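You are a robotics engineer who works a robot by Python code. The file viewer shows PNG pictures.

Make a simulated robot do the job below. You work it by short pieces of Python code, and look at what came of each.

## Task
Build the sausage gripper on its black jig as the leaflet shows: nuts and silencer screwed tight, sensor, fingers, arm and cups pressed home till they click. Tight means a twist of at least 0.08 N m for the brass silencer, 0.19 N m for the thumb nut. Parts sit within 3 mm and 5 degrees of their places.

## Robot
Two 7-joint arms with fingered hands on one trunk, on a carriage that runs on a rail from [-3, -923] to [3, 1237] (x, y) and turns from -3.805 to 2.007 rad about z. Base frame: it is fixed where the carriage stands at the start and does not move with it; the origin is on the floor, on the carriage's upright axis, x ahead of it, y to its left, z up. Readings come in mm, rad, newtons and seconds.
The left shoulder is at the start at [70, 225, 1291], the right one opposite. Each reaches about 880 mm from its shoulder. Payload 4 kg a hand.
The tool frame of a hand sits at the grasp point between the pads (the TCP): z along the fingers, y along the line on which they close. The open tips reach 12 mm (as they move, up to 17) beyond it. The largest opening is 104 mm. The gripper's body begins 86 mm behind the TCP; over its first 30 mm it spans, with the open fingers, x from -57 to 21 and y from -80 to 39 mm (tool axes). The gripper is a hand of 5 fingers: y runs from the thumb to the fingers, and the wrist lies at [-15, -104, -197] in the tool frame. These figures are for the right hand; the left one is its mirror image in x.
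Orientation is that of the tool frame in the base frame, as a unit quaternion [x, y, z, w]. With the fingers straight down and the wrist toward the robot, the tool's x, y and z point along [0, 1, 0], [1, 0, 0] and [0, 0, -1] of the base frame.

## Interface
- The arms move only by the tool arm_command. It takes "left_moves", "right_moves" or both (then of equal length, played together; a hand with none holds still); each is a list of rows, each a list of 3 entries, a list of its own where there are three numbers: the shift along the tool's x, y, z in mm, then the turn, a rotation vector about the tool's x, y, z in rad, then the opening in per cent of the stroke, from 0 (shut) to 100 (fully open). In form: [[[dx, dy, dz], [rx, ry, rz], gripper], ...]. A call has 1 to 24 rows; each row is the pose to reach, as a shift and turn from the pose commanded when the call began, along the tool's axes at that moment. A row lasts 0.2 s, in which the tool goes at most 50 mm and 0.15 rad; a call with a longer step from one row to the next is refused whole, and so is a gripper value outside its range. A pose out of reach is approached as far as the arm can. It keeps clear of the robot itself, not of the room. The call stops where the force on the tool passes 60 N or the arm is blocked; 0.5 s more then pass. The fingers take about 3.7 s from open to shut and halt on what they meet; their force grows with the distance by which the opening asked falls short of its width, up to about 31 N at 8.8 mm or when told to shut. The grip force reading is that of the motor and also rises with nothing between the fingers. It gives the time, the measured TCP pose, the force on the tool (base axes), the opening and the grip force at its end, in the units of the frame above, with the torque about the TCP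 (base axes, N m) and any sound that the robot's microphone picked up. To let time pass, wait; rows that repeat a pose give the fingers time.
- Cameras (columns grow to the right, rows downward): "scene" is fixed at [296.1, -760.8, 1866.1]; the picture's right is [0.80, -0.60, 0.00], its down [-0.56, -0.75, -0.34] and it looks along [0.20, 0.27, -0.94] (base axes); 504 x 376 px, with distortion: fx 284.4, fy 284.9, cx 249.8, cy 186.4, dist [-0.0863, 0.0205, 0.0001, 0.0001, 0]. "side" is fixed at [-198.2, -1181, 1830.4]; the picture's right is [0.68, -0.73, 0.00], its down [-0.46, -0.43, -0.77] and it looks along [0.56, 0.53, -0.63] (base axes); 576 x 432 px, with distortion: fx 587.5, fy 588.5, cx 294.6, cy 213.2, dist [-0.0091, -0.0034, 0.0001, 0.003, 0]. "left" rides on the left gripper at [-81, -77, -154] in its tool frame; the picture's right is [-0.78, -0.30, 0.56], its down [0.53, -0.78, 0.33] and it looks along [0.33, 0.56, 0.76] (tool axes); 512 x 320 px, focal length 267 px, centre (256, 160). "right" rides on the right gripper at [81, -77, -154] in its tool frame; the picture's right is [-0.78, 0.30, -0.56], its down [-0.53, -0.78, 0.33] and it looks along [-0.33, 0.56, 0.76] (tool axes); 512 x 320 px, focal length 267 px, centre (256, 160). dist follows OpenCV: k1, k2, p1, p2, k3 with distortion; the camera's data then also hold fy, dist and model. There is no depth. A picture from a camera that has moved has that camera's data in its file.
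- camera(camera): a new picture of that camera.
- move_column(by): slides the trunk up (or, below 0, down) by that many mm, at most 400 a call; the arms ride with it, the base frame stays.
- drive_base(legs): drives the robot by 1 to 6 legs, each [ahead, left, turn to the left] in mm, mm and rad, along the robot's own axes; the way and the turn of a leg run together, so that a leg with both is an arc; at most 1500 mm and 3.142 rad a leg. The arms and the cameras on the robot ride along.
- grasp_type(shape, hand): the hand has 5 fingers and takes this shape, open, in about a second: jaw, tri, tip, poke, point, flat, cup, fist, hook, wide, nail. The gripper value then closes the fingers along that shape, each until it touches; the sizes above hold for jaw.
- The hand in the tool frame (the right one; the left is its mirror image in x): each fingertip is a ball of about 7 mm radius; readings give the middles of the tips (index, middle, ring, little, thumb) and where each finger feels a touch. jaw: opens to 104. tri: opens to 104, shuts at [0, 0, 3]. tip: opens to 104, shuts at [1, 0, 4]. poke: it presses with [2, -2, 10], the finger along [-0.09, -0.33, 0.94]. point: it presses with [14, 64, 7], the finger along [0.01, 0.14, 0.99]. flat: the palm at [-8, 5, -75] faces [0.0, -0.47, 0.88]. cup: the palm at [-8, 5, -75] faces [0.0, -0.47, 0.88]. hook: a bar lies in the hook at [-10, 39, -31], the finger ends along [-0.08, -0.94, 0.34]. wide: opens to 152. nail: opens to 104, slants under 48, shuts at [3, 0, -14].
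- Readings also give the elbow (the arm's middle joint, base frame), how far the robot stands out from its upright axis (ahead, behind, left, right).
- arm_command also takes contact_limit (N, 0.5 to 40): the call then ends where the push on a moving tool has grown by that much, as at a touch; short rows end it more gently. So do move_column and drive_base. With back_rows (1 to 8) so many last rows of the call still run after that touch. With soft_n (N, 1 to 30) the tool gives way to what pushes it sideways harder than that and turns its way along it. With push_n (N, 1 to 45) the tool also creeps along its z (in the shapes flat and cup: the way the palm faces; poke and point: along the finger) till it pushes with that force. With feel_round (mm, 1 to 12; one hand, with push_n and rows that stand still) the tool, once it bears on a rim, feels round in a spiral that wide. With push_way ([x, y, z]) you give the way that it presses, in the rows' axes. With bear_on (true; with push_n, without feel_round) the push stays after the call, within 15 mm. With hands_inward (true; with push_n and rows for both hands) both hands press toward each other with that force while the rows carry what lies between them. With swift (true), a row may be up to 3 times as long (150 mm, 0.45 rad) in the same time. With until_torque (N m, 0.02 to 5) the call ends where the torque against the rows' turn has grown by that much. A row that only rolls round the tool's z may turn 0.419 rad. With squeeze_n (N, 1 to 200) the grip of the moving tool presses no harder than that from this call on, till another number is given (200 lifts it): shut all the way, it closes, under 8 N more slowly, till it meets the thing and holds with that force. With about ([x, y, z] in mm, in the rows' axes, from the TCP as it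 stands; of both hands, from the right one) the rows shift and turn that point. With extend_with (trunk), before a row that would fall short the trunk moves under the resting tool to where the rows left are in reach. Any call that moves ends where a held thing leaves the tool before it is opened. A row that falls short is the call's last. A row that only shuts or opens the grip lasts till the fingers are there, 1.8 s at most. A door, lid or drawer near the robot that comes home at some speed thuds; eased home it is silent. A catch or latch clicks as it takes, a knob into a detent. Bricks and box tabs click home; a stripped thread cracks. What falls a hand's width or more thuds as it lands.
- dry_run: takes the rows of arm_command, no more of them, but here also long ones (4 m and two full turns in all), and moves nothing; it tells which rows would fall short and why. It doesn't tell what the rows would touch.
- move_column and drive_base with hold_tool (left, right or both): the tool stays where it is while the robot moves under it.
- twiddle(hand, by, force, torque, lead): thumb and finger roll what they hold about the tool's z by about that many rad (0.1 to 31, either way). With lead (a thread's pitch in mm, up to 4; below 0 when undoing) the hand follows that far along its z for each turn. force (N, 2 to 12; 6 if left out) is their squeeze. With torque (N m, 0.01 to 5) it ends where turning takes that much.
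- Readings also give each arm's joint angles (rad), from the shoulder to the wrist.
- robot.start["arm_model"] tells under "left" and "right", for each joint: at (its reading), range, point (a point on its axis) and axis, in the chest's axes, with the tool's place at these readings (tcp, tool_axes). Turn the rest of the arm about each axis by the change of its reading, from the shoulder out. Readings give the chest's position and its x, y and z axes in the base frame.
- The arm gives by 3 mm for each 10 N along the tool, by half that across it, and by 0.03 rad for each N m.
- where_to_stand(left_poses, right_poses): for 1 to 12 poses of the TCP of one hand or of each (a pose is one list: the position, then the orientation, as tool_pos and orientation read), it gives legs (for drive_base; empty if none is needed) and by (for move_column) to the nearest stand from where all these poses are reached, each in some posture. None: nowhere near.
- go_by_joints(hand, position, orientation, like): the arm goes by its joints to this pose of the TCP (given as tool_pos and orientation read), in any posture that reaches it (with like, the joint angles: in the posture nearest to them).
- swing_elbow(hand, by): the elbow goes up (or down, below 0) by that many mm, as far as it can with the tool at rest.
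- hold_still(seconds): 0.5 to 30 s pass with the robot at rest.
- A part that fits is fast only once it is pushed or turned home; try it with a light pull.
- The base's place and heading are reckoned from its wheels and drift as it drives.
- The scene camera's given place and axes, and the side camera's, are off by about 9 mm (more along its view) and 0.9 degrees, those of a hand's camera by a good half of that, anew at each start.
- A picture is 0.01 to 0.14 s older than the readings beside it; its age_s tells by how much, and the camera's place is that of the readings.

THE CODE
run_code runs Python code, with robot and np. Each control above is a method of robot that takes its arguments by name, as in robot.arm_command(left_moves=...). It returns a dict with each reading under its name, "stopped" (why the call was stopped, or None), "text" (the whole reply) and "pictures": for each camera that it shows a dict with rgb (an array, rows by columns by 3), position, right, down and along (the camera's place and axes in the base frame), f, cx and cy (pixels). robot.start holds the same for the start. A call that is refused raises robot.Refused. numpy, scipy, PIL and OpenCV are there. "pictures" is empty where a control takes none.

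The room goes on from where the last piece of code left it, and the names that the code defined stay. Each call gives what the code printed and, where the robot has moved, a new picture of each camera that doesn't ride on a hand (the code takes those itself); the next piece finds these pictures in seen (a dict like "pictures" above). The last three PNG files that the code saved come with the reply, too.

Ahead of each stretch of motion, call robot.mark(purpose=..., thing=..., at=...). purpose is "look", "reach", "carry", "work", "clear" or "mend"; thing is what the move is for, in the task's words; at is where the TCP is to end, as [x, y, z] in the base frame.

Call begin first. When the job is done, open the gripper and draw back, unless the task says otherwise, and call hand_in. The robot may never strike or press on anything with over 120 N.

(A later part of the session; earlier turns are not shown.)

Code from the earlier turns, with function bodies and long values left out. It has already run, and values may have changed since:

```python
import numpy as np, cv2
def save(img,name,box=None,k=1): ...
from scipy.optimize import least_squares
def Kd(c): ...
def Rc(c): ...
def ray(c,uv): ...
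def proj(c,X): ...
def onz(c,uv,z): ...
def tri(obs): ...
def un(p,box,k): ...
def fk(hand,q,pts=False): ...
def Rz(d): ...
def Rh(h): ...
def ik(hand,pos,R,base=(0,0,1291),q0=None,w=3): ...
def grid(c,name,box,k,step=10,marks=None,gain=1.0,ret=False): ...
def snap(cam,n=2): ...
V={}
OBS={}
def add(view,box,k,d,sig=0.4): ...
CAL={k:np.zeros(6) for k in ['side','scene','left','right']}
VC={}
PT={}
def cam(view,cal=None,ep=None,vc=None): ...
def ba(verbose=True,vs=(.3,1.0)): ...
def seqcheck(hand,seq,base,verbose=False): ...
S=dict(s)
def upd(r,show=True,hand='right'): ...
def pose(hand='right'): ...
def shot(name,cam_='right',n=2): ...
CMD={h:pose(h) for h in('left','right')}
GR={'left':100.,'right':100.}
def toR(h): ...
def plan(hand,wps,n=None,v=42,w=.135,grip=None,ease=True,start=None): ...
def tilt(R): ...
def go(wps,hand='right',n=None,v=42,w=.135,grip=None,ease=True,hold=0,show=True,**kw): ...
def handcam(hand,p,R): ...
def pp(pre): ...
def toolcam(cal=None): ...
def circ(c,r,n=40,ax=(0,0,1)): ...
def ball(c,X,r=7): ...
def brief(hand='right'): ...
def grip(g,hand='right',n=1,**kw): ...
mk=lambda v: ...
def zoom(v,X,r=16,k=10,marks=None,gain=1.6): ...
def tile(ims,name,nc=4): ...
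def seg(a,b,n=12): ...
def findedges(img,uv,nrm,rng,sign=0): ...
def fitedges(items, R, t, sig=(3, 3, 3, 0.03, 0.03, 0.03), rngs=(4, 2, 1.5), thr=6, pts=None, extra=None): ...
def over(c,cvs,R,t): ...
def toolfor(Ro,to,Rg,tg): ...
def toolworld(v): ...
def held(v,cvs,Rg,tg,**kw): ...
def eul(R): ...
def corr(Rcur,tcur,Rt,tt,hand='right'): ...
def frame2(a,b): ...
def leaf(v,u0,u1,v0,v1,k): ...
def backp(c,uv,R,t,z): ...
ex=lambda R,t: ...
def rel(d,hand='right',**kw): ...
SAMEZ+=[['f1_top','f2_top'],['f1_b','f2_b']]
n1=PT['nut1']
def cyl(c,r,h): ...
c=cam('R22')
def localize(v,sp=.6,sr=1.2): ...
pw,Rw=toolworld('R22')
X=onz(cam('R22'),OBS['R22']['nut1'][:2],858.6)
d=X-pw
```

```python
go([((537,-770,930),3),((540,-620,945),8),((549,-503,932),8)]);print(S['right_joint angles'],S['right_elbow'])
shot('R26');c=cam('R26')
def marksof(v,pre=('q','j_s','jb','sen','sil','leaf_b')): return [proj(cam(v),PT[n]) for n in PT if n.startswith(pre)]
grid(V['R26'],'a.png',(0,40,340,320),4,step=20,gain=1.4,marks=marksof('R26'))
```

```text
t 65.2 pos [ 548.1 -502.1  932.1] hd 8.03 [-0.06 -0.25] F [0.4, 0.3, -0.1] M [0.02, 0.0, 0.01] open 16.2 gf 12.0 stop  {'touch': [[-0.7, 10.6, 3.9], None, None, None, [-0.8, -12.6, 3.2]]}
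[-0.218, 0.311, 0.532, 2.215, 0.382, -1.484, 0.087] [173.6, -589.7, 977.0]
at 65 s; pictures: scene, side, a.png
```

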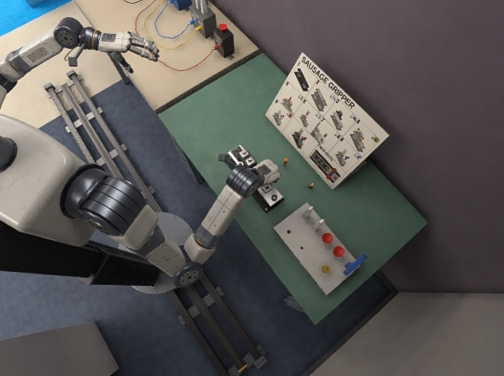

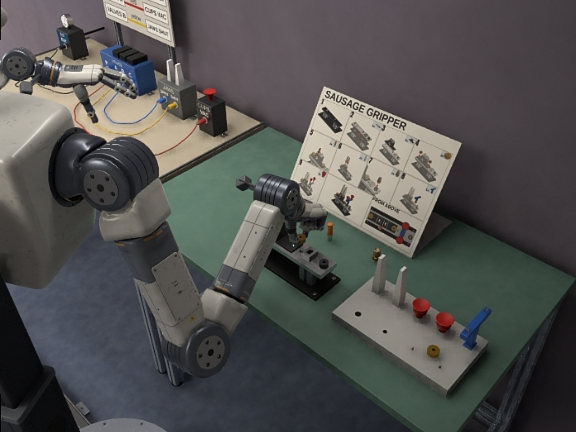

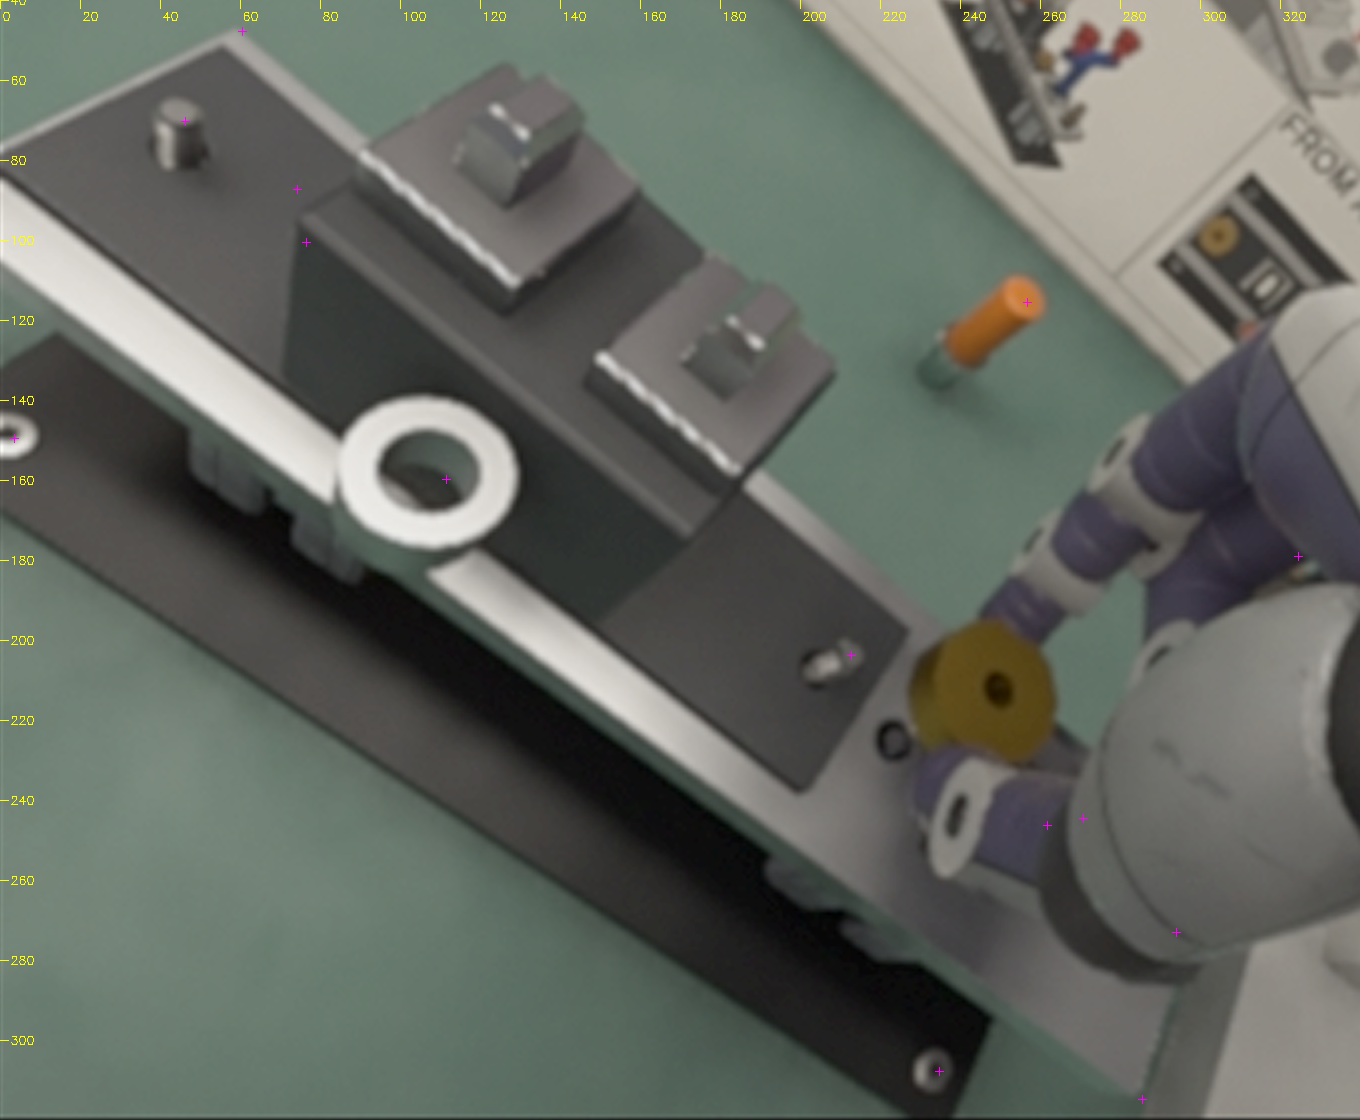

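```python
add('R26',(0,40),4,{'q_st1':(178,113,.7),'q_st2':(847,655,.5),'q_ring':(429,471),'q_hs':(894,740),'q_fl':(236,26),'j_s_nl':(10,433,.7),'j_s_nr':(936,1071,.7),'sen_top':(1023,298),'q_br':(1140,1097,.8),'q_m1':(909,631),'q_m2':(806,789,.7),'q_m3':(224,43,.6),'q_pg1':(541,96,1),'q_pg2':(766,307,1)})
add('R20',(100,40),4.5,{'q_m1':(512,752,.7),'q_m2':(354,737,1),'q_pg1':(592,224,1),'q_pg2':(593,364,1)})
add('R19',(110,120),4,{'q_pg1':(697,248,1.2)})
SAMEZ+=[['q_st1','q_st2'],['q_m1','q_m2','q_m3'],['q_pg1','q_pg2']]
ba(False,vs=(.6,1.2));pp(('q','s'));print(CAL['right'],VC['R26'])
def track(v,ref,names=None,r=9,sr=6,thr=.85):
    c1,c0=cam(v,vc={}),cam(ref);g1=c1['rgb'].astype(np.float32);g0=c0['rgb'].astype(np.float32);out={}
    for n in names or [n for n in OBS[ref] if n in PT]:
        X=onz(c0,OBS[ref][n][:2],PT[n][2]) if n in OBS[ref] else PT[n];u=proj(c1,X)[0]
        if not(r<u[0]<511-r and r<u[1]<319-r): continue
        Q=X+np.array([[-8,-8,0],[8,-8,0],[8,8,0],[-8,8,0.]]);H=cv2.getPerspectiveTransform(np.float32(proj(c1,Q)-u+r),np.float32(proj(c0,Q)))
        T=cv2.warpPerspective(g0,H,(2*r+1,2*r+1),flags=cv2.INTER_CUBIC|cv2.WARP_INVERSE_MAP,borderMode=cv2.BORDER_REPLICATE)
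        I=cv2.warpAffine(g1,np.float32([[1,0,u[0]-r-sr],[0,1,u[1]-r-sr]]),(2*(r+sr)+1,)*2,flags=cv2.INTER_CUBIC|cv2.WARP_INVERSE_MAP,borderMode=cv2.BORDER_REPLICATE)
        M=cv2.matchTemplate(I,T,cv2.TM_CCOEFF_NORMED);j,i=np.unravel_index(M.argmax(),M.shape)
        if M.max()<thr or min(i,j)==0 or max(i,j)==2*sr: continue
        N=M[j-1:j+2,i-1:i+2].astype(float);g=np.array([N[1,2]-N[1,0],N[2,1]-N[0,1]])/2;hxy=(N[2,2]+N[0,0]-N[0,2]-N[2,0])/4
        d=-np.linalg.solve([[N[1,2]+N[1,0]-2*N[1,1],hxy],[hxy,N[2,1]+N[0,1]-2*N[1,1]]],g)
        if abs(d).max()>1.2: continue
        out[n]=(*(u+[i-sr,j-sr]+d),OBS[ref][n][2] if n in OBS[ref] else .4)
    return out
TOBS={}
def reloc(v,ref,names=None,**kw):
    # locate view v against view ref, points as ref sees them
    ob=track(v,ref,names,**kw);TOBS[v]=ob;c0=cam(ref)
    X=[onz(c0,OBS[ref][n][:2],PT[n][2]) if n in OBS[ref] else PT[n] for n in ob];U=np.array([ob[n][:2] for n in ob])
    def f(x):
        z=((proj(cam(v,vc={v:x}),X)-U)/.3).ravel();return np.r_[z/(1+(z/2)**2)**.35,x[:3]/.6,x[3:]/1.2]
    VC[v]=least_squares(f,np.zeros(6)).x if len(X) else np.zeros(6)
    if len(X): print('reloc',VC[v].round(2),dict(zip(ob,np.linalg.norm(proj(cam(v),X)-U,axis=1).round(1).tolist())))
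    return toolworld(v)
nutc=[circ((0,0,0),2.7,20)]
Rn,tn=held('R26',nutc,np.eye(3),np.array([.6,-.6,-1.6]),sig=(2,2,.01,1e-4,1e-4,1e-4),thr=3,rngs=(2,1.5))
pw,Rw=toolworld('R26');nb=pw+Rw@(tn+[0,0,15]);stx=onz(cam('R26'),OBS['R26']['q_st2'][:2],PT['q_st2'][2]);print(nb,stx)
rel(stx+[0,0,3.5]-nb,n=4)
shot('R27');pw,Rw=reloc('R27','R26');nb=pw+Rw@(tn+[0,0,15]);print('nut bottom',nb,'stud',stx)
```

```text
sen_top [ 685.  -476.7  873.3]; sil_top [ 705.7 -608.3  854.9]; q_fl [ 579.6 -327.9  890.5]; q_fr [ 522.9 -327.4  890.6]; q_st1 [ 551.1 -344.5  907.3]; q_boss [ 548.5 -572.9  902.7]; q_st2 [ 549.7 -480.3  907.3]; q_br [ 520.5 -587.4  890.5]; q_ring [ 520.5 -411.1  934.3]; q_hs [ 549.1 -502.5  890.5]; q_m1 [ 568.2 -491.9  894.7]; q_m2 [ 529.5 -490.8  894.7]; q_pg1 [ 551.5 -393.8  970.4]; q_pg2 [ 550.3 -429.5  970.4]
[ 2.886 -0.499  2.003  7.178  3.589 -4.143] [ 0.225 -0.814 -0.231 -0.55  -0.041 -0.14 ]
fit n 21 mad 0.31 t [ 1.12 -0.55 -1.6 ] drot deg [-0. -0. -0.] sd [0.18 0.16 0.01] [0.01 0.01 0.01]
[ 549.782 -499.181  918.041] [ 549.453 -480.214  907.272]
t 66.5 pos [ 549.5 -482.9  924.6] hd 8.19 [-0.06 -0.25] F [-0.9, 1.2, -0.7] M [0.02, 0.01, -0.02] open 16.2 gf 11.5 stop  {'touch': [[-0.4, 10.3, 3.6], None, None, None, [-1.6, -13.5, 2.5]]}
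reloc [ 0.12  0.29 -0.78  0.3   0.75  0.39] {'q_st1': 0.5, 'q_ring': 0.2, 'q_fl': 1.2, 'sen_top': 0.4}
nut bottom [ 549.098 -481.165  911.888] stud [ 549.453 -480.214  907.272]
at 67 s; pictures: scene, side
```

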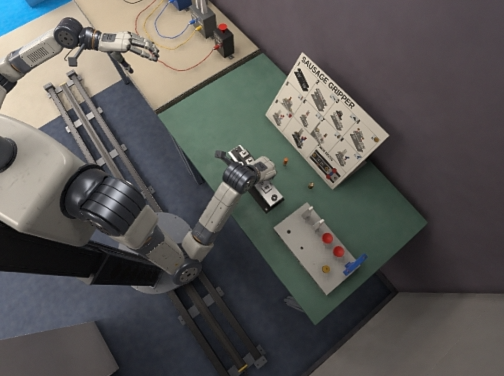

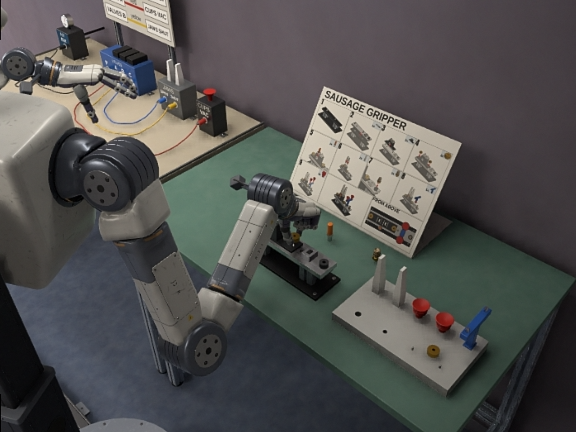

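```python
p0,R0=CMD['right']
go([(p0+[.4,.9,-2],R0),(p0+[.4,.9,-16],R0)],v=1.5,ease=False,contact_limit=2.5)
shot('R28');pw,Rw=reloc('R28','R26');
Rn,tn2=held('R28',nutc,np.eye(3),tn,sig=(2,2,.01,1e-4,1e-4,1e-4),thr=3,rngs=(3,2,1.5))
nb=pw+Rw@(tn+[0,0,15]);print('nut bottom',nb,'stud',stx)
grid(V['R28'],'a.png',(170,160,320,290),6,step=20,gain=1.5,marks=[proj(cam('R28'),seg(stx-[0,0,13],stx+[0,0,15]))])
```

```text
t 69.0 pos [ 549.8 -483.4  915.7] hd 8.19 [ 0.02 -0.32] F [0.4, 0.1, 0.8] M [0.0, -0.05, 0.02] open 15.4 gf 12.2 stop stopped in row 10 (right hand): the force on the tool changed by as much as was asked {'touch': [[1.0, 10.8, 4.2], None, None, None, [-0.8, -12.9, 3.1]]}
reloc [ 0.33  0.86  0.26  1.04 -0.06  0.35] {'q_st1': 0.2, 'q_fl': 1.1, 'sen_top': 0.2}
fit n 21 mad 0.26 t [ 1.3  -0.93 -1.6 ] drot deg [-0. -0. -0.] sd [0.16 0.14 0.01] [0.01 0.01 0.01]
nut bottom [ 549.48  -480.751  901.663] stud [ 549.453 -480.214  907.272]
at 69 s; pictures: scene, side, a.png
```

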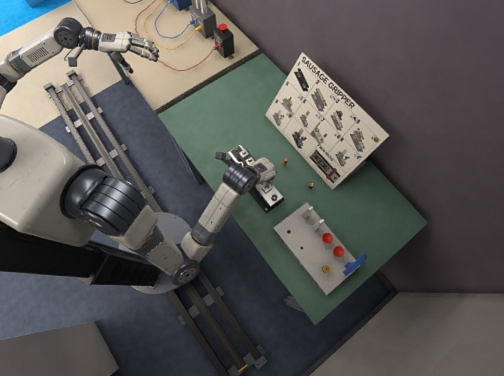

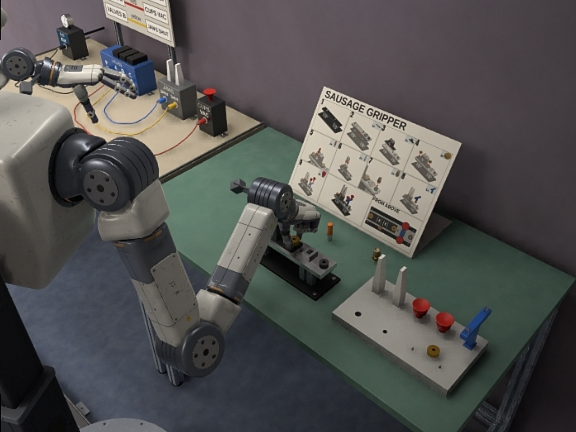

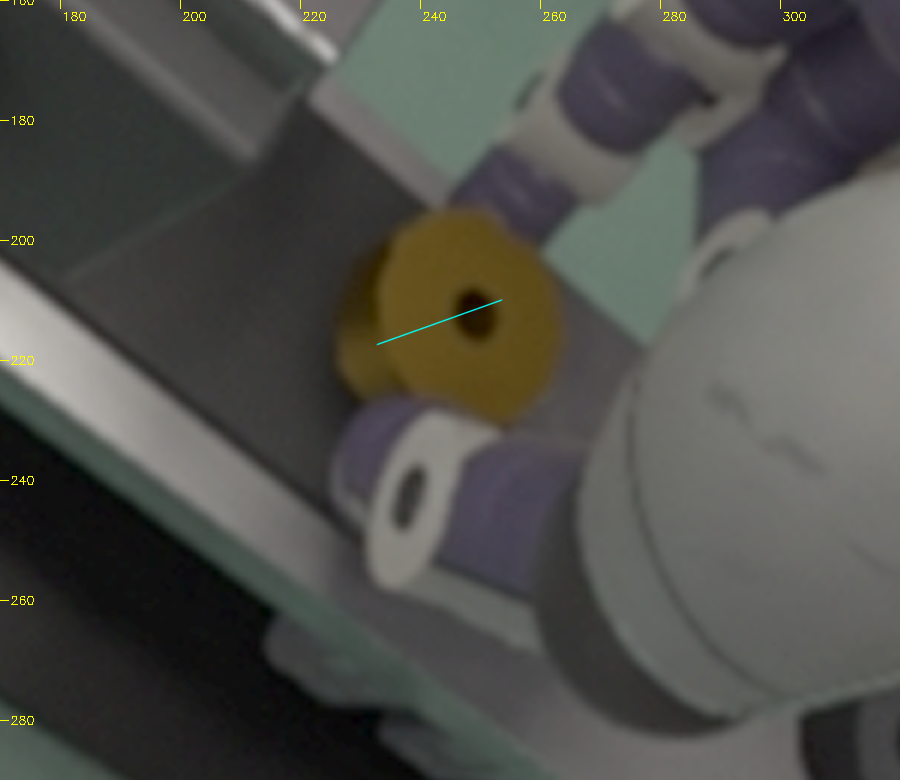

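```python
robot.mark(purpose='work',thing='thumb nut',at=[549.8,-481.5,909])
def tw(**kw):
    r=robot.twiddle(hand='right',**kw);upd(r,False);CMD['right']=(pose()[0],CMD['right'][1]);GR['right']=S['right_opening']/1.04;brief();print(S['right_fingertips'][0],S['right_fingertips'][4]);print(r['text'].split('\n')[-1]);return r
r=tw(by=12.5,lead=1.0,torque=0.25,force=6)
shot('R29');pw,Rw=reloc('R29','R26')
def nutz(v,xy,z0):
    return fitedges([(cam(v),[circ((0,0,0),2.7,20),circ((0,0,0),11.8,40)])],np.eye(3),np.array([xy[0],xy[1],z0]),sig=(.25,.25,10,1e-4,1e-4,1e-4),thr=3,rngs=(4,3,2,1.5))[1]
nutz('R28',stx,916);x=nutz('R29',stx,914.5)
grid(V['R29'],'a.png',(170,160,320,290),5,step=20,gain=1.5,marks=[proj(cam('R29'),seg(stx-[0,0,13],stx+[0,0,15])),proj(cam('R29'),x)])
```

```text
t 106.9 pos [ 549.9 -483.2  912.4] hd 8.19 [-0.06 -0.25] F [0.1, 0.6, 0.1] M [0.03, -0.01, 0.01] open 22.4 gf 0.1 stop  {'fingers rolled': 12.549, 'strokes': 19}
[8.0, 18.2, 5.2] [-7.4, -19.8, 3.1]
strokes: 19
reloc [ 0.06 -0.12 -0.43  0.18  0.49 -0.  ] {'q_st1': 0.3, 'q_fl': 1.2, 'sen_top': 0.2}
fit n 60 mad 0.62 t [ 549.   -480.43  916.82] drot deg [-0. -0. -0.] sd [0.21 0.17 0.38] [0.01 0.01 0.01]
fit n 52 mad 0.71 t [ 549.13 -480.35  914.69] drot deg [-0. -0. -0.] sd [0.21 0.18 0.38] [0.01 0.01 0.01]
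at 107 s; pictures: scene, side, a.png
```

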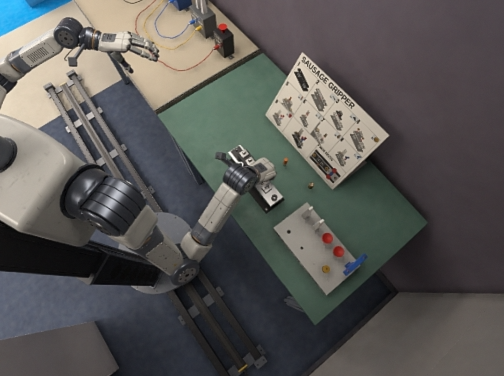

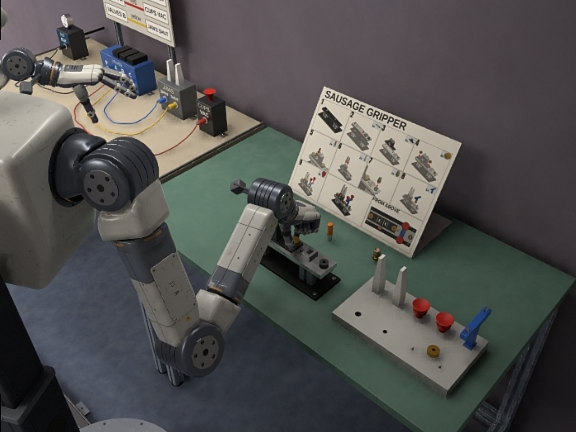

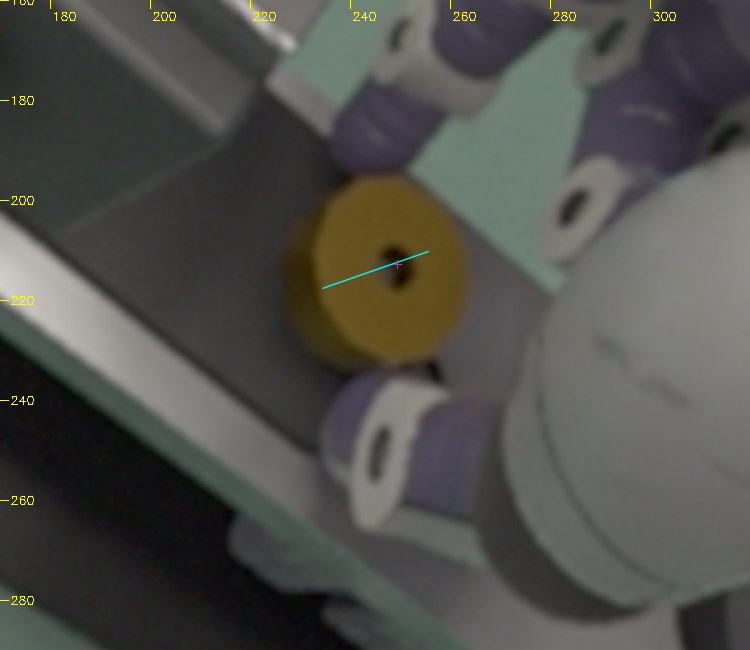

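```python
r=tw(by=20,lead=1.0,torque=0.25,force=6)
shot('R30');pw,Rw=reloc('R30','R26');x=nutz('R30',stx,912)
grid(V['R30'],'a.png',(170,160,320,290),5,step=20,gain=1.5,marks=[proj(cam('R30'),seg(stx-[0,0,13],stx+[0,0,15])),proj(cam('R30'),x)])
```

```text
t 181.7 pos [ 536.3 -476.   915.9] hd -72.12 [ 3.26 -0.07] F [-1.6, -0.9, 0.1] M [-0.03, 0.0, 0.0] open 18.2 gf 6.6 stop the arm has no room for the strokes {'mean force': [-1.16, -0.97, -0.08], 'touch': [[3.2, 18.8, 4.5], None, None, None, [2.8, -2.1, 4.4]], 'fingers rolled': 9.652, 'strokes': 16}
[-0.1, 22.3, 4.2] [-0.8, -6.3, 2.0]
stopped: the arm has no room for the strokes
reloc [-0.24  0.48 -0.32  0.5   0.32  0.1 ] {'sen_top': 0.1}
fit n 59 mad 0.64 t [ 549.76 -480.14  911.84] drot deg [-0.  0.  0.] sd [0.15 0.23 0.46] [0.01 0.01 0.01]
at 182 s; pictures: scene, side, a.png
```

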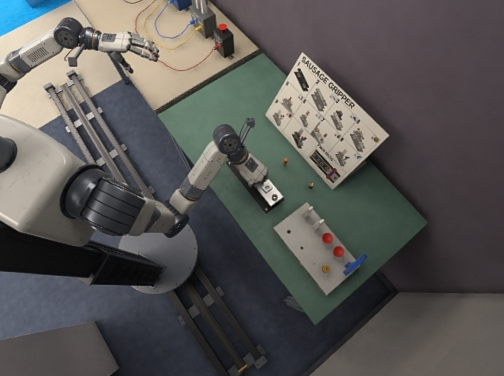

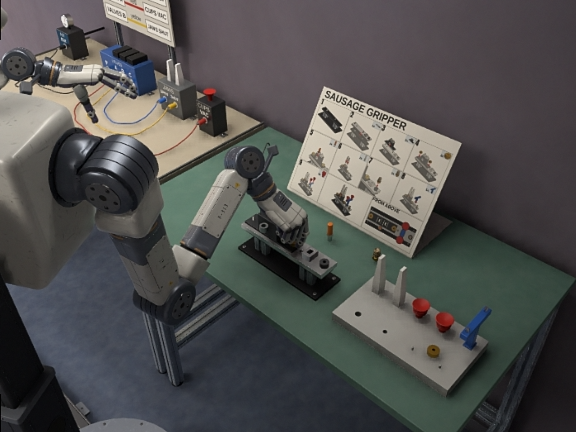

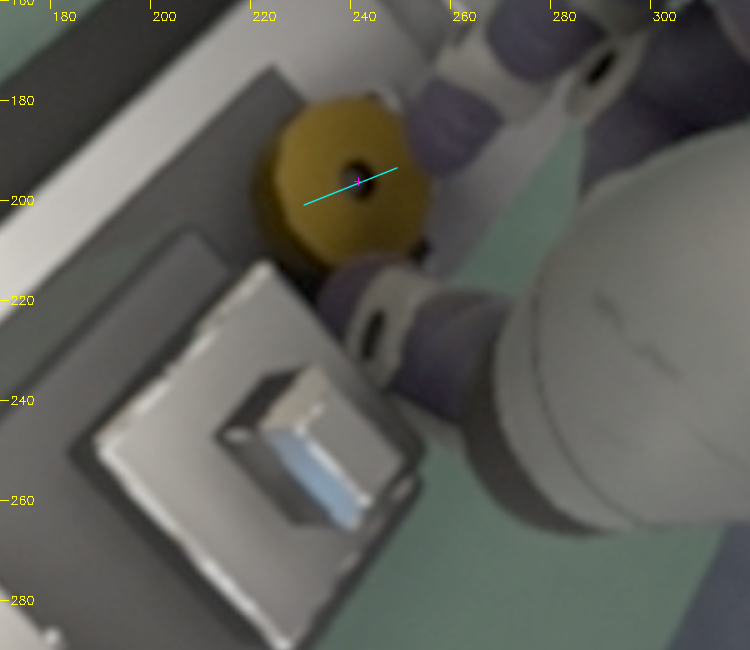

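```python
print('\n'.join(l for l in S['text'].split('\n') if not l.startswith('left')))
d=robot.dry_run(right_moves=[[[0,0,0],[0,0,0],18]]);print(d['text'],d.keys())
p,R=pose();print((np.array(S['right_fingertips'])@R.T+p).round(1))
shot('L30','left')
grid(V['R30'],'a.png',(0,0,512,320),2.6,step=20,gain=1.3,marks=marksof('R30'))
grid(V['L30'],'b.png',(380,10,512,170),5,step=20,gain=1.4,marks=marksof('L30'))
```

```text
time: 181.7
right_tool_pos: [536.3, -476.0, 915.9]
right_orientation: [0.987, 0.155, 0.005, -0.028]
right_force: [-1.6, -0.9, 0.1]
right_mean force: [-1.16, -0.97, -0.08]
right_moment: [-0.03, 0.0, 0.0]
right_opening: 18.2
right_grip_force: 6.6
right_shape: tip
right_fingertips: [[-0.1, 22.3, 4.2], [-8.1, -1.9, -57.5], [-25.9, -3.9, -64.4], [-37.1, -5.4, -70.3], [-0.8, -6.3, 2.0]]
right_touch: [[3.2, 18.8, 4.5], -, -, -, [2.8, -2.1, 4.4]]
right_joint angles: [0.119, -0.024, 0.298, 2.059, -0.705, -1.96, 1.108]
right_elbow: [214.9, -432.8, 956.9]
trunk travel left (down, up): [-787.0, 153.0]
robot x, y, heading: [-0.4, -299.6, 0.485]
stands out: [937.0, 508.0, 1610.0, 803.0]
chest position: [-1.1, -300.4, 1291.5]
chest axes: [[0.8839, 0.4676, 0.0001], [-0.4676, 0.8839, 0.0001], [-0.0001, -0.0002, 1.0]]
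fingers rolled: 9.652
strokes: 16
stopped: the arm has no room for the strokes
every row is in reach
right fingertips at the last pose, as now bent (base frame): [[544.0, -497.0, 911.0], [529.0, -479.0, 974.0], [511.0, -483.0, 981.0], [500.0, -485.0, 986.0], [535.0, -469.0, 915.0]] dict_keys(['stopped', 'text', 'every row is in reach', 'right fingertips at the last pose, as now bent (base frame)', 'pictures'])
[[ 543.  -497.   910.5]
 [ 527.9 -479.9  973.3]
 [ 510.4 -483.9  979.9]
 [ 499.2 -486.2  985.7]
 [ 533.6 -470.1  914.2]]
at 182 s; pictures: scene, side, a.png, b.png
```

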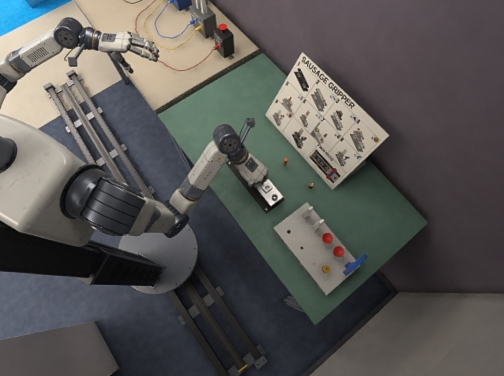

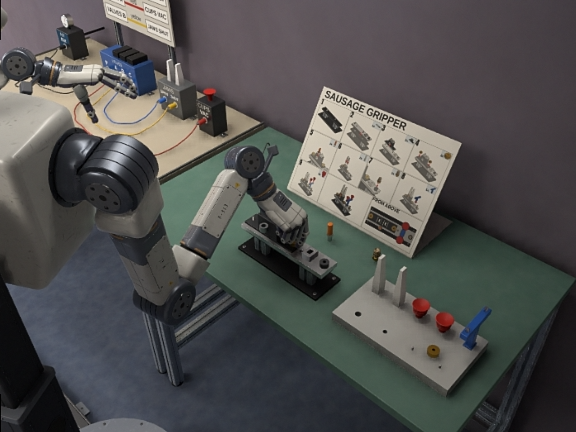

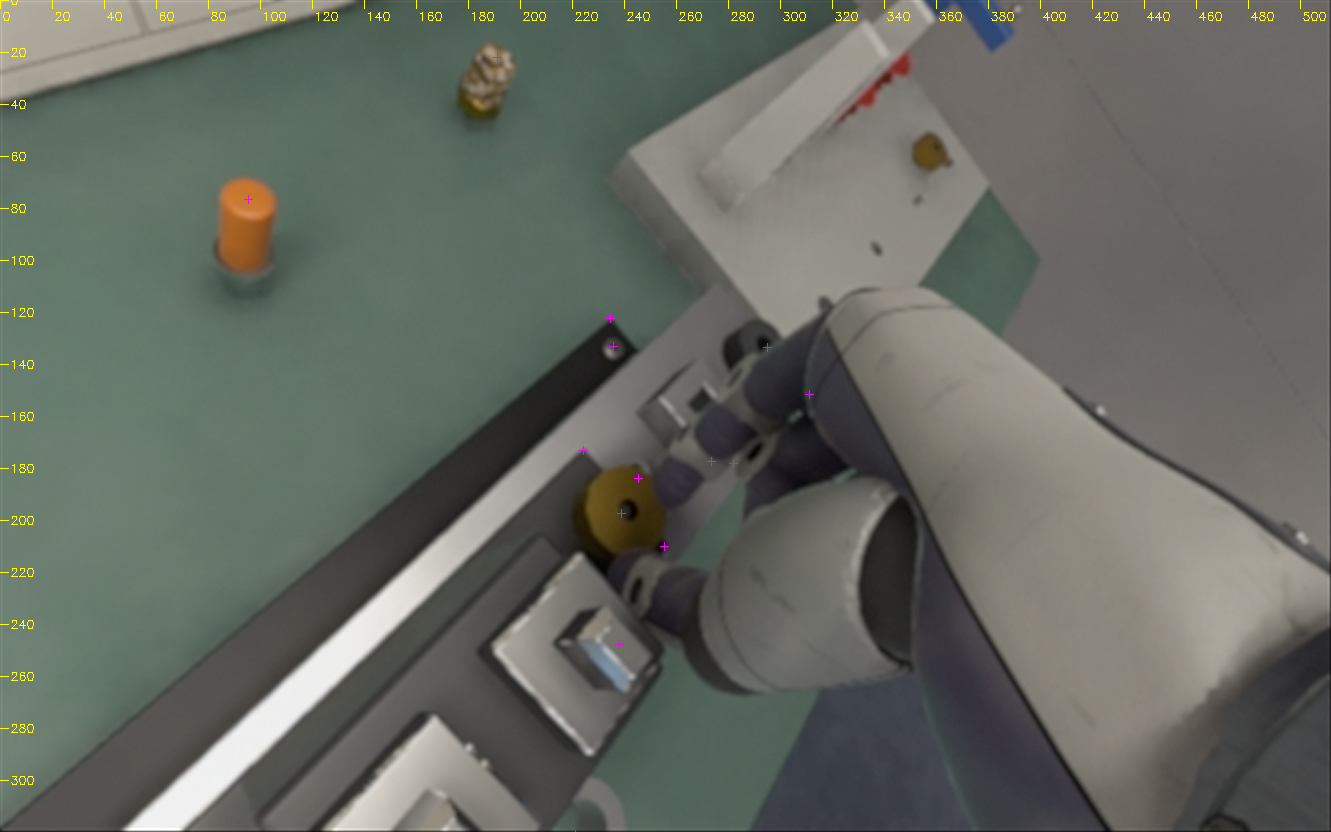

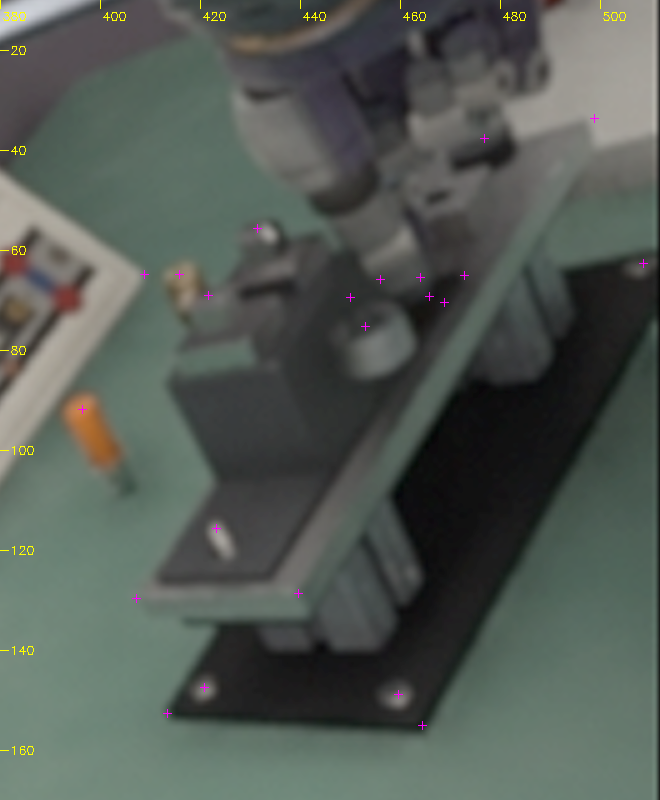

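```python
def synccmd(hand='right'):
    d=robot.dry_run(**{hand+'_moves':[[[0,0,0],[0,0,0],GR[hand]]]});k=[k for k in d if k.startswith(hand+' fingertips')][0]
    p,R=pose(hand);e=(np.array(d[k])-(np.array(S[hand+'_fingertips'])@R.T+p));print('cmd-meas',e.mean(0).round(1));CMD[hand]=(p+e.mean(0),R)
p,R=pose();CMD['right']=(p+[1,.8,.7],R);p,R=CMD['right']
robot.mark(purpose='mend',thing='thumb nut',at=[549.6,-480.8,910.5])
go([(p+R@[-14,4,-3],R)],n=4,grip=21,contact_limit=8)
if not S['stopped']:
    go([((525,-486,930),-45),((540,-484,931),0),((549.7,-481.2,928),25)],grip=33,contact_limit=8)
    print(S['right_joint angles'],S['right_fingertips'])
    shot('R31');pw,Rw=reloc('R31','R26');x=nutz('R31',stx,912);print(pw,CMD['right'][0])
    grid(V['R31'],'a.png',(170,160,320,290),5,step=20,gain=1.5,marks=[proj(cam('R31'),seg(stx-[0,0,13],stx+[0,0,15])),proj(cam('R31'),x)])
```

```text
t 183.0 pos [ 525.2 -483.4  918.4] hd -72.12 [ 3.26 -0.07] F [0.2, 0.5, -0.1] M [0.01, 0.0, 0.02] open 22.6 gf 0.0 stop  {}
t 186.0 pos [ 549.1 -480.4  927.8] hd 25.16 [0.12 0.19] F [0.3, 0.3, -0.4] M [-0.04, 0.0, 0.0] open 33.4 gf 0.1 stop  {}
[-0.33, 0.555, 0.447, 2.162, 0.67, -1.321, 0.037] [[-0.3, 24.0, 3.8], [-9.3, -4.4, -46.6], [-25.2, -9.0, -54.8], [-36.3, -8.3, -61.9], [-0.8, -25.2, 2.7]]
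reloc [-0.44  0.95  0.2   0.86  0.1  -1.13] {'q_st1': 1.3, 'q_ring': 1.2, 'q_fl': 0.3, 'q_m2': 0.6}
fit n 57 mad 0.63 t [ 549.23 -480.18  912.58] drot deg [-0. -0. -0.] sd [0.24 0.13 0.45] [0.01 0.01 0.01]
[ 549.561 -480.078  927.194] [ 549.7 -481.2  928. ]
at 186 s; pictures: scene, side, a.png
```

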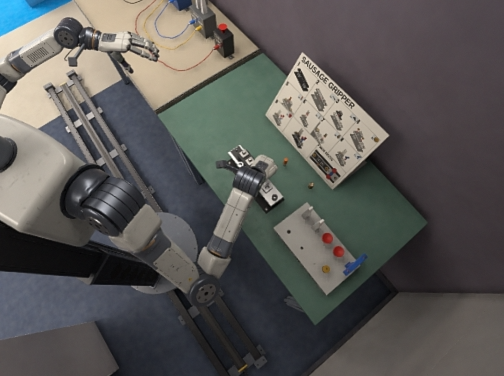

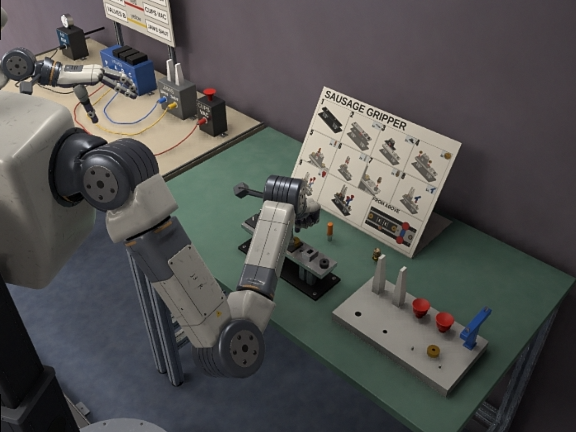

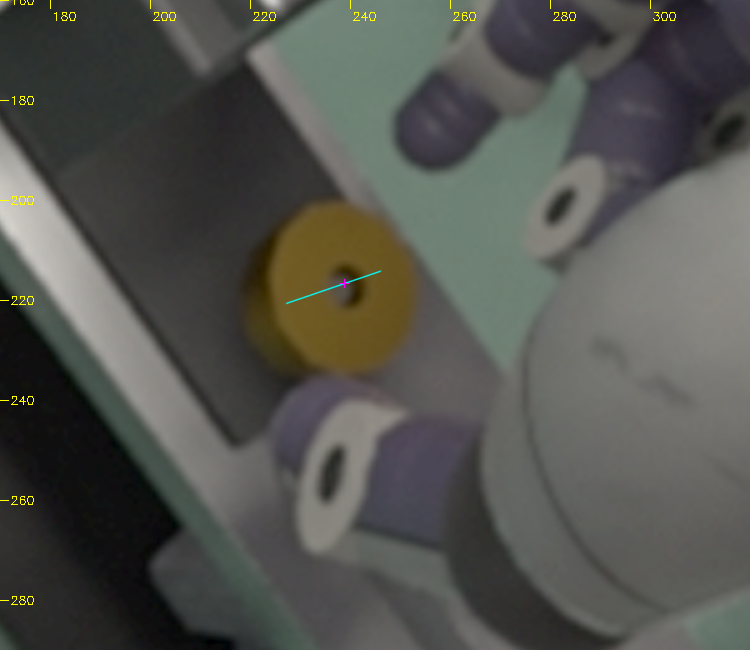

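```python
robot.mark(purpose='work',thing='thumb nut',at=[549.6,-480.8,911])
rel([-.2,-.1,-16.6],v=8)
grip(0,squeeze_n=25)
shot('R32')
def turn(a,step=.03,hold=0,**kw):
    n=int(np.ceil(abs(a)/step));assert n+hold<=24
    rows=[[[0,0,0],[0,0,a*(i+1)/n],GR['right']] for i in range(n)];rows+=[rows[-1]]*hold
    r=robot.arm_command(right_moves=rows,**kw);upd(r,False)
    h=tilt(pose()[1])[0];CMD['right']=(CMD['right'][0],Rz(h-tilt(CMD['right'][1])[0])@CMD['right'][1]) if r['stopped'] else (CMD['right'][0],CMD['right'][1]@Rz(np.degrees(a)));brief();return r
turn(.7,until_torque=.24)
shot('R33')
tile([grid(V[v],'',(200,165,300,265),6,step=20,gain=1.5,ret=True) for v in('R32','R33')],'a.png',2)
```

```text
t 187.0 pos [ 550.5 -481.8  910.1] hd 24.91 [0.06 0.1 ] F [-0.7, -1.3, -0.2] M [-0.01, 0.0, -0.02] open 33.4 gf 0.1 stop  {}
t 188.7 pos [ 549.3 -480.5  910.7] hd 25.0 [ 0.25 -0.03] F [-0.5, 2.0, 0.9] M [0.02, 0.01, 0.05] open 17.8 gf 25.2 stop  {'mean force': [0.04, -0.1, 0.16], 'touch': [[1.4, 11.5, 4.1], None, None, None, [-0.6, -12.7, 2.2]]}
tips [[1.3, 15.1, 3.4], [-8.6, -3.4, -53.7], [-23.6, -7.5, -61.7], [-35.7, -8.5, -68.1], [-0.9, -16.6, 2.7]]
t 194.6 pos [ 549.4 -481.8  910.1] hd 3.81 [0. 0.] F [-1.1, -1.9, 1.0] M [0.01, 0.03, 0.3] open 16.8 gf 25.1 stop stopped in row 14 (right hand): the torque grew by the amount asked; the commanded pose is now the measured one {'touch': [[2.4, 10.3, 4.9], None, None, None, [3.4, -13.3, 3.4]]}
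at 195 s; pictures: scene, side, a.png
```

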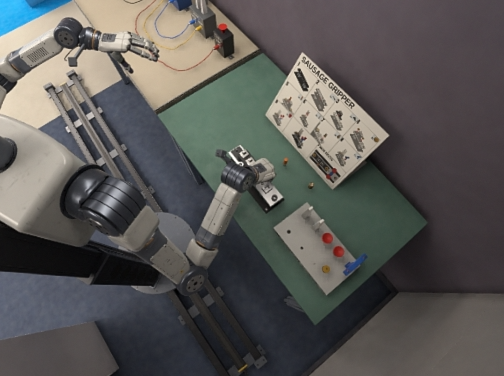

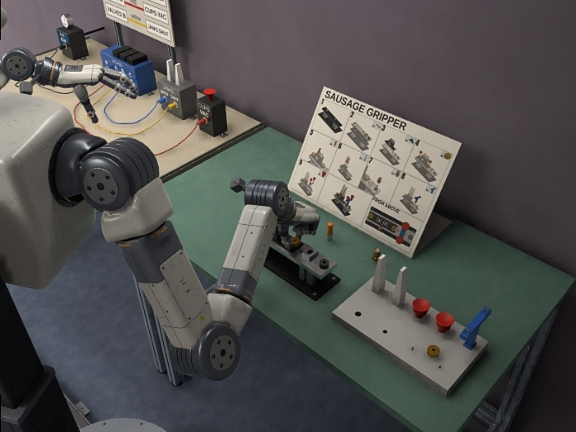

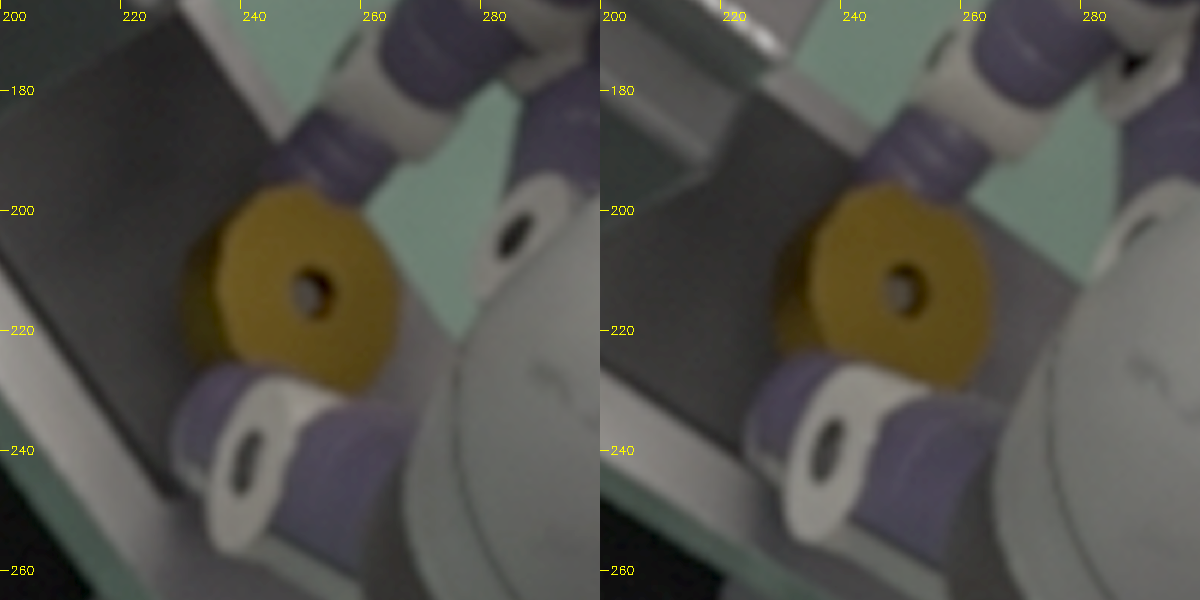

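```python
add('R30',(0,0),2.6,{'sen_top':(247,199),'sil_top':(495,58,1),'jb_fr':(611,320,.6),'j_s_fr':(615,347,.6),'q_m1':(584,452,.6),'t_fl':(630,151,.6),'q_boss':(765,344,1)},.5)
add('R30',(170,160),5,{'n2_top':(358,180,.35)});add('R31',(170,160),5,{'n2_top':(347,286,.35)});add('R33',(200,165),6,{'n2_top':(908-600,290,.35)})
localize('R30');reloc('R33','R26')
print(tri([(cam(v),OBS[v]['n2_top'][:2]) for v in('R30','R31','R33')]))
for v in('R31','R33'): del OBS[v]
robot.mark(purpose='clear',thing='thumb nut',at=[548,-490,945])
grip(36)
robot.mark(purpose='reach',thing='second thumb nut',at=[540.7,-870.3,857])
p0=pose()[0];CMD['right']=pose()
go([(p0+[0,-3,25],4),((535,-620,950),4),((532,-800,930),3),((540.7,-870.3,882),0)]);print(S['right_joint angles'],S['right_fingertips'])
shot('R34');shot('side34','side');shot('L34','left')
grid(V['R34'],'a.png',(40,60,340,300),3.5,step=20,gain=1.3,marks=marksof('R34',('nut2','t_h','cup','f2_b')))
grid(V['side34'],'b.png',(235,195,345,305),8,step=20,gain=1.3)
```

```text
reloc [-0.21  0.87  0.64  0.86  0.01 -0.09] {'q_st1': 0.1, 'q_fl': 1.6, 'sen_top': 0.8}
(array([ 549.97 , -481.188,  911.404]), [0.3, 0.2, 0.5])
t 196.0 pos [ 549.5 -481.4  910.2] hd 3.24 [-0.08  0.08] F [-0.6, -0.2, -0.1] M [0.05, 0.02, 0.0] open 37.7 gf 0.0 stop  {'mean force': [-0.38, -0.43, 0.1]}
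tips [[0.1, 26.3, 4.2], [-9.6, -3.9, -47.7], [-25.2, -6.6, -58.1], [-36.1, -9.4, -62.5], [-0.1, -26.8, 3.2]]
t 199.1 pos [ 541.1 -870.8  883.1] hd 0.32 [-0.32 -0.  ] F [-0.7, -0.2, 0.3] M [0.01, 0.02, -0.01] open 37.5 gf 0.1 stop  {}
[-0.513, 0.656, 1.122, 1.339, 1.075, -1.114, -0.578] [[0.1, 26.3, 4.2], [-8.1, -3.7, -47.1], [-25.4, -6.3, -55.8], [-35.7, -8.7, -61.1], [-0.1, -26.8, 3.2]]
at 199 s; pictures: scene, side, a.png, b.png
```

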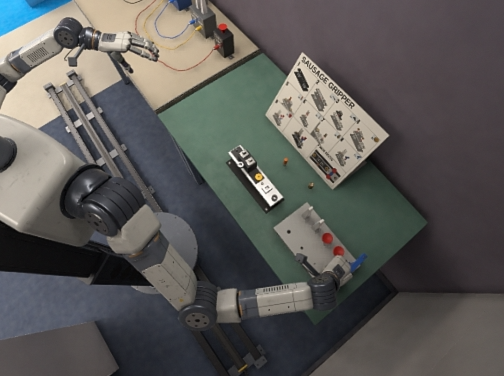

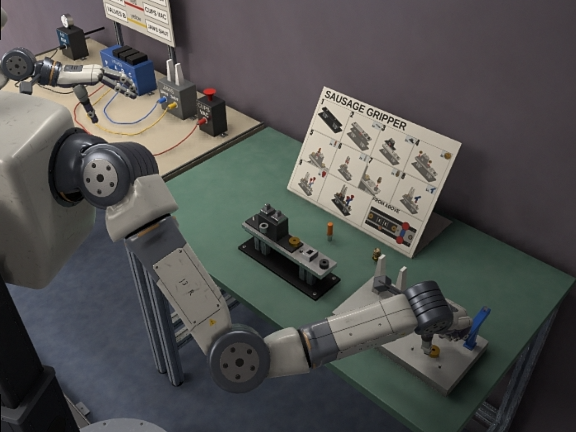

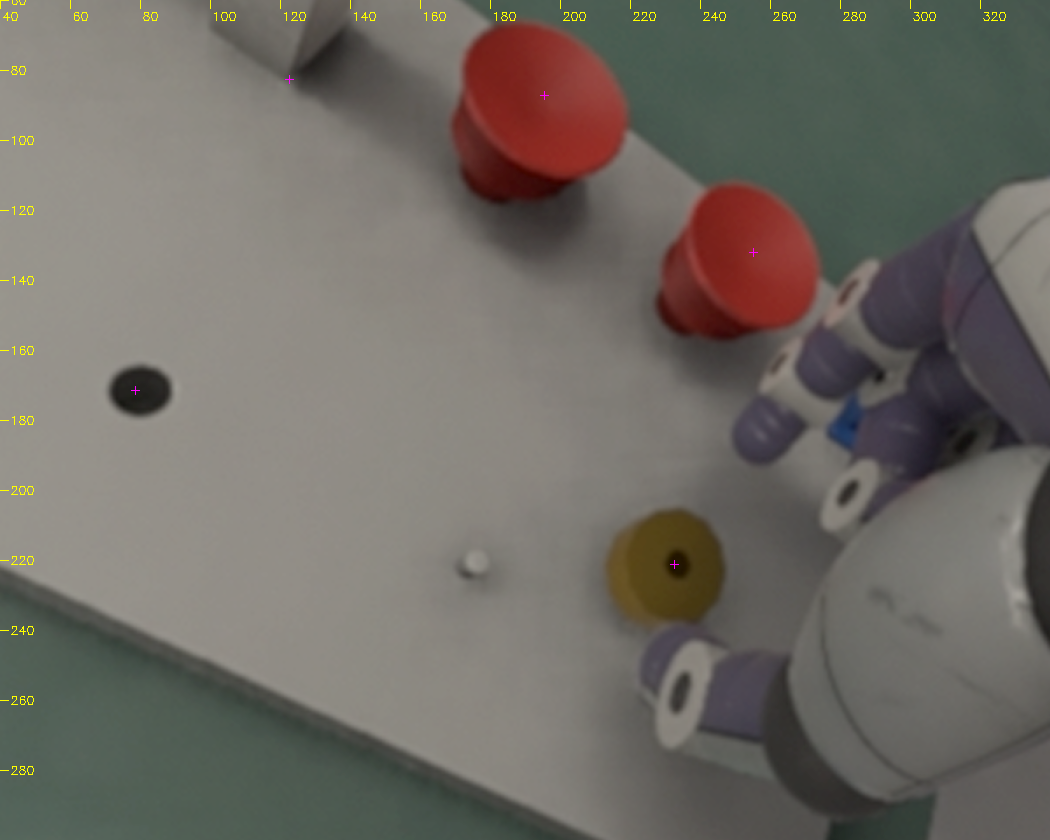

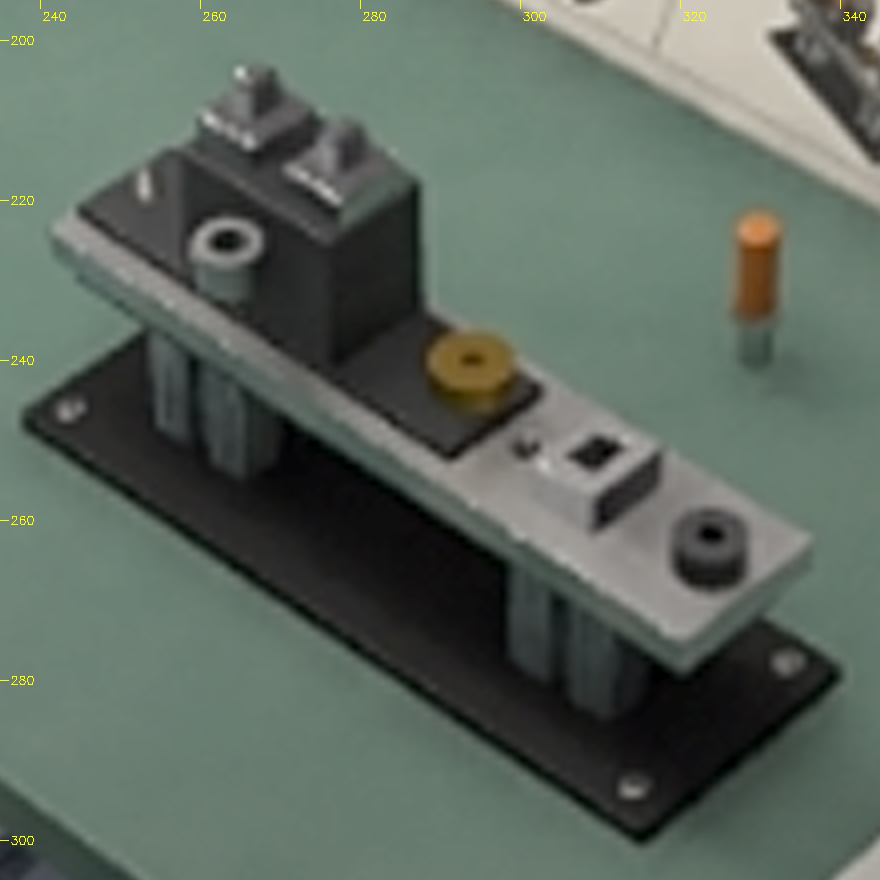

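```python
add('R34',(40,60),3.5,{'nut2':(678,564),'t_h2':(140,390),'f2_b':(291,76,.7),'cup1':(545,99,1.2),'cup2':(754,255,1.2)},.35)
print(localize('R34'));pw,Rw=toolworld('R34');print(pw,CMD['right'][0])
X=onz(cam('R34'),OBS['R34']['nut2'][:2],858.6);print(X,Rw.T@(X-pw))
d=X-pw;d[2]=857.2-pw[2]
rel(d,v=8)
grip(0,squeeze_n=12)
shot('R35');pw,Rw=reloc('R35','R34',['t_h2','f2_b','cup1','cup2']);zt=pw[2]-858.6
robot.mark(purpose='carry',thing='second thumb nut',at=[551.1,-344.5,916])
rel([-3,8,35],v=14)
shot('R36');Rn,tn=held('R36',nutc,np.eye(3),np.array([.3,-.6,zt]),sig=(2,2,.01,1e-4,1e-4,1e-4),thr=3,rngs=(3,2,1.5))
tile([grid(V[v],'',(200,160,320,280),3,step=20,gain=1.4,marks=[proj(toolcam(),circ(tn,12)),proj(toolcam(),tn)],ret=True) for v in('R35','R36')],'a.png',2)
wps=[((520,-720,985),25),((530,-480,1020),90),((548,-335,1005),150),((551,-322,935),170)]
rows,_,_=plan('right',wps+[((551,-344.5,910),172)],n=24);print(robot.dry_run(right_moves=rows)['text'])
```

```text
[-0.262  0.505 -0.169  0.361  0.26   0.033]
[ 542.893 -868.631  881.989] [ 540.7 -870.3  882. ]
[ 541.223 -870.121  858.6  ] [-1.35  -1.679 23.397]
t 200.3 pos [ 539.7 -872.7  857.1] hd 0.32 [-0.32 -0.  ] F [-0.2, 0.2, -0.3] M [0.01, -0.01, -0.04] open 37.5 gf 0.0 stop  {}
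t 201.9 pos [ 540.  -872.4  856.7] hd 0.32 [-0.32 -0.  ] F [0.2, -0.5, -0.4] M [-0.03, 0.03, 0.01] open 19.3 gf 11.8 stop  {'mean force': [-0.07, -0.06, 0.36], 'touch': [[-0.2, 11.0, 3.8], None, None, None, [0.4, -12.4, 2.9]]}
tips [[1.1, 14.8, 3.9], [-7.7, -3.1, -51.1], [-24.1, -7.1, -60.2], [-36.9, -8.1, -65.5], [0.4, -18.1, 2.5]]
reloc [ 0.76  0.36  0.05  0.08 -0.52  0.18] {'t_h2': 0.1, 'f2_b': 0.2, 'cup1': 0.9, 'cup2': 0.5}
t 203.1 pos [ 536.8 -864.   893.1] hd 0.32 [-0.32 -0.  ] F [0.5, 0.5, -0.5] M [0.02, -0.01, -0.01] open 19.2 gf 11.4 stop  {'touch': [[0.1, 11.1, 4.0], None, None, None, [1.2, -13.1, 3.0]]}
fit n 21 mad 0.27 t [ 0.31 -0.69 -1.1 ] drot deg [-0. -0. -0.] sd [0.18 0.17 0.01] [0.01 0.01 0.01]
every row is in reach
right fingertips at the last pose, as now bent (base frame): [[535.0, -344.0, 907.0], [554.0, -337.0, 969.0], [559.0, -321.0, 976.0], [561.0, -309.0, 981.0], [568.0, -347.0, 908.0]]
at 203 s; pictures: scene, side, a.png
```

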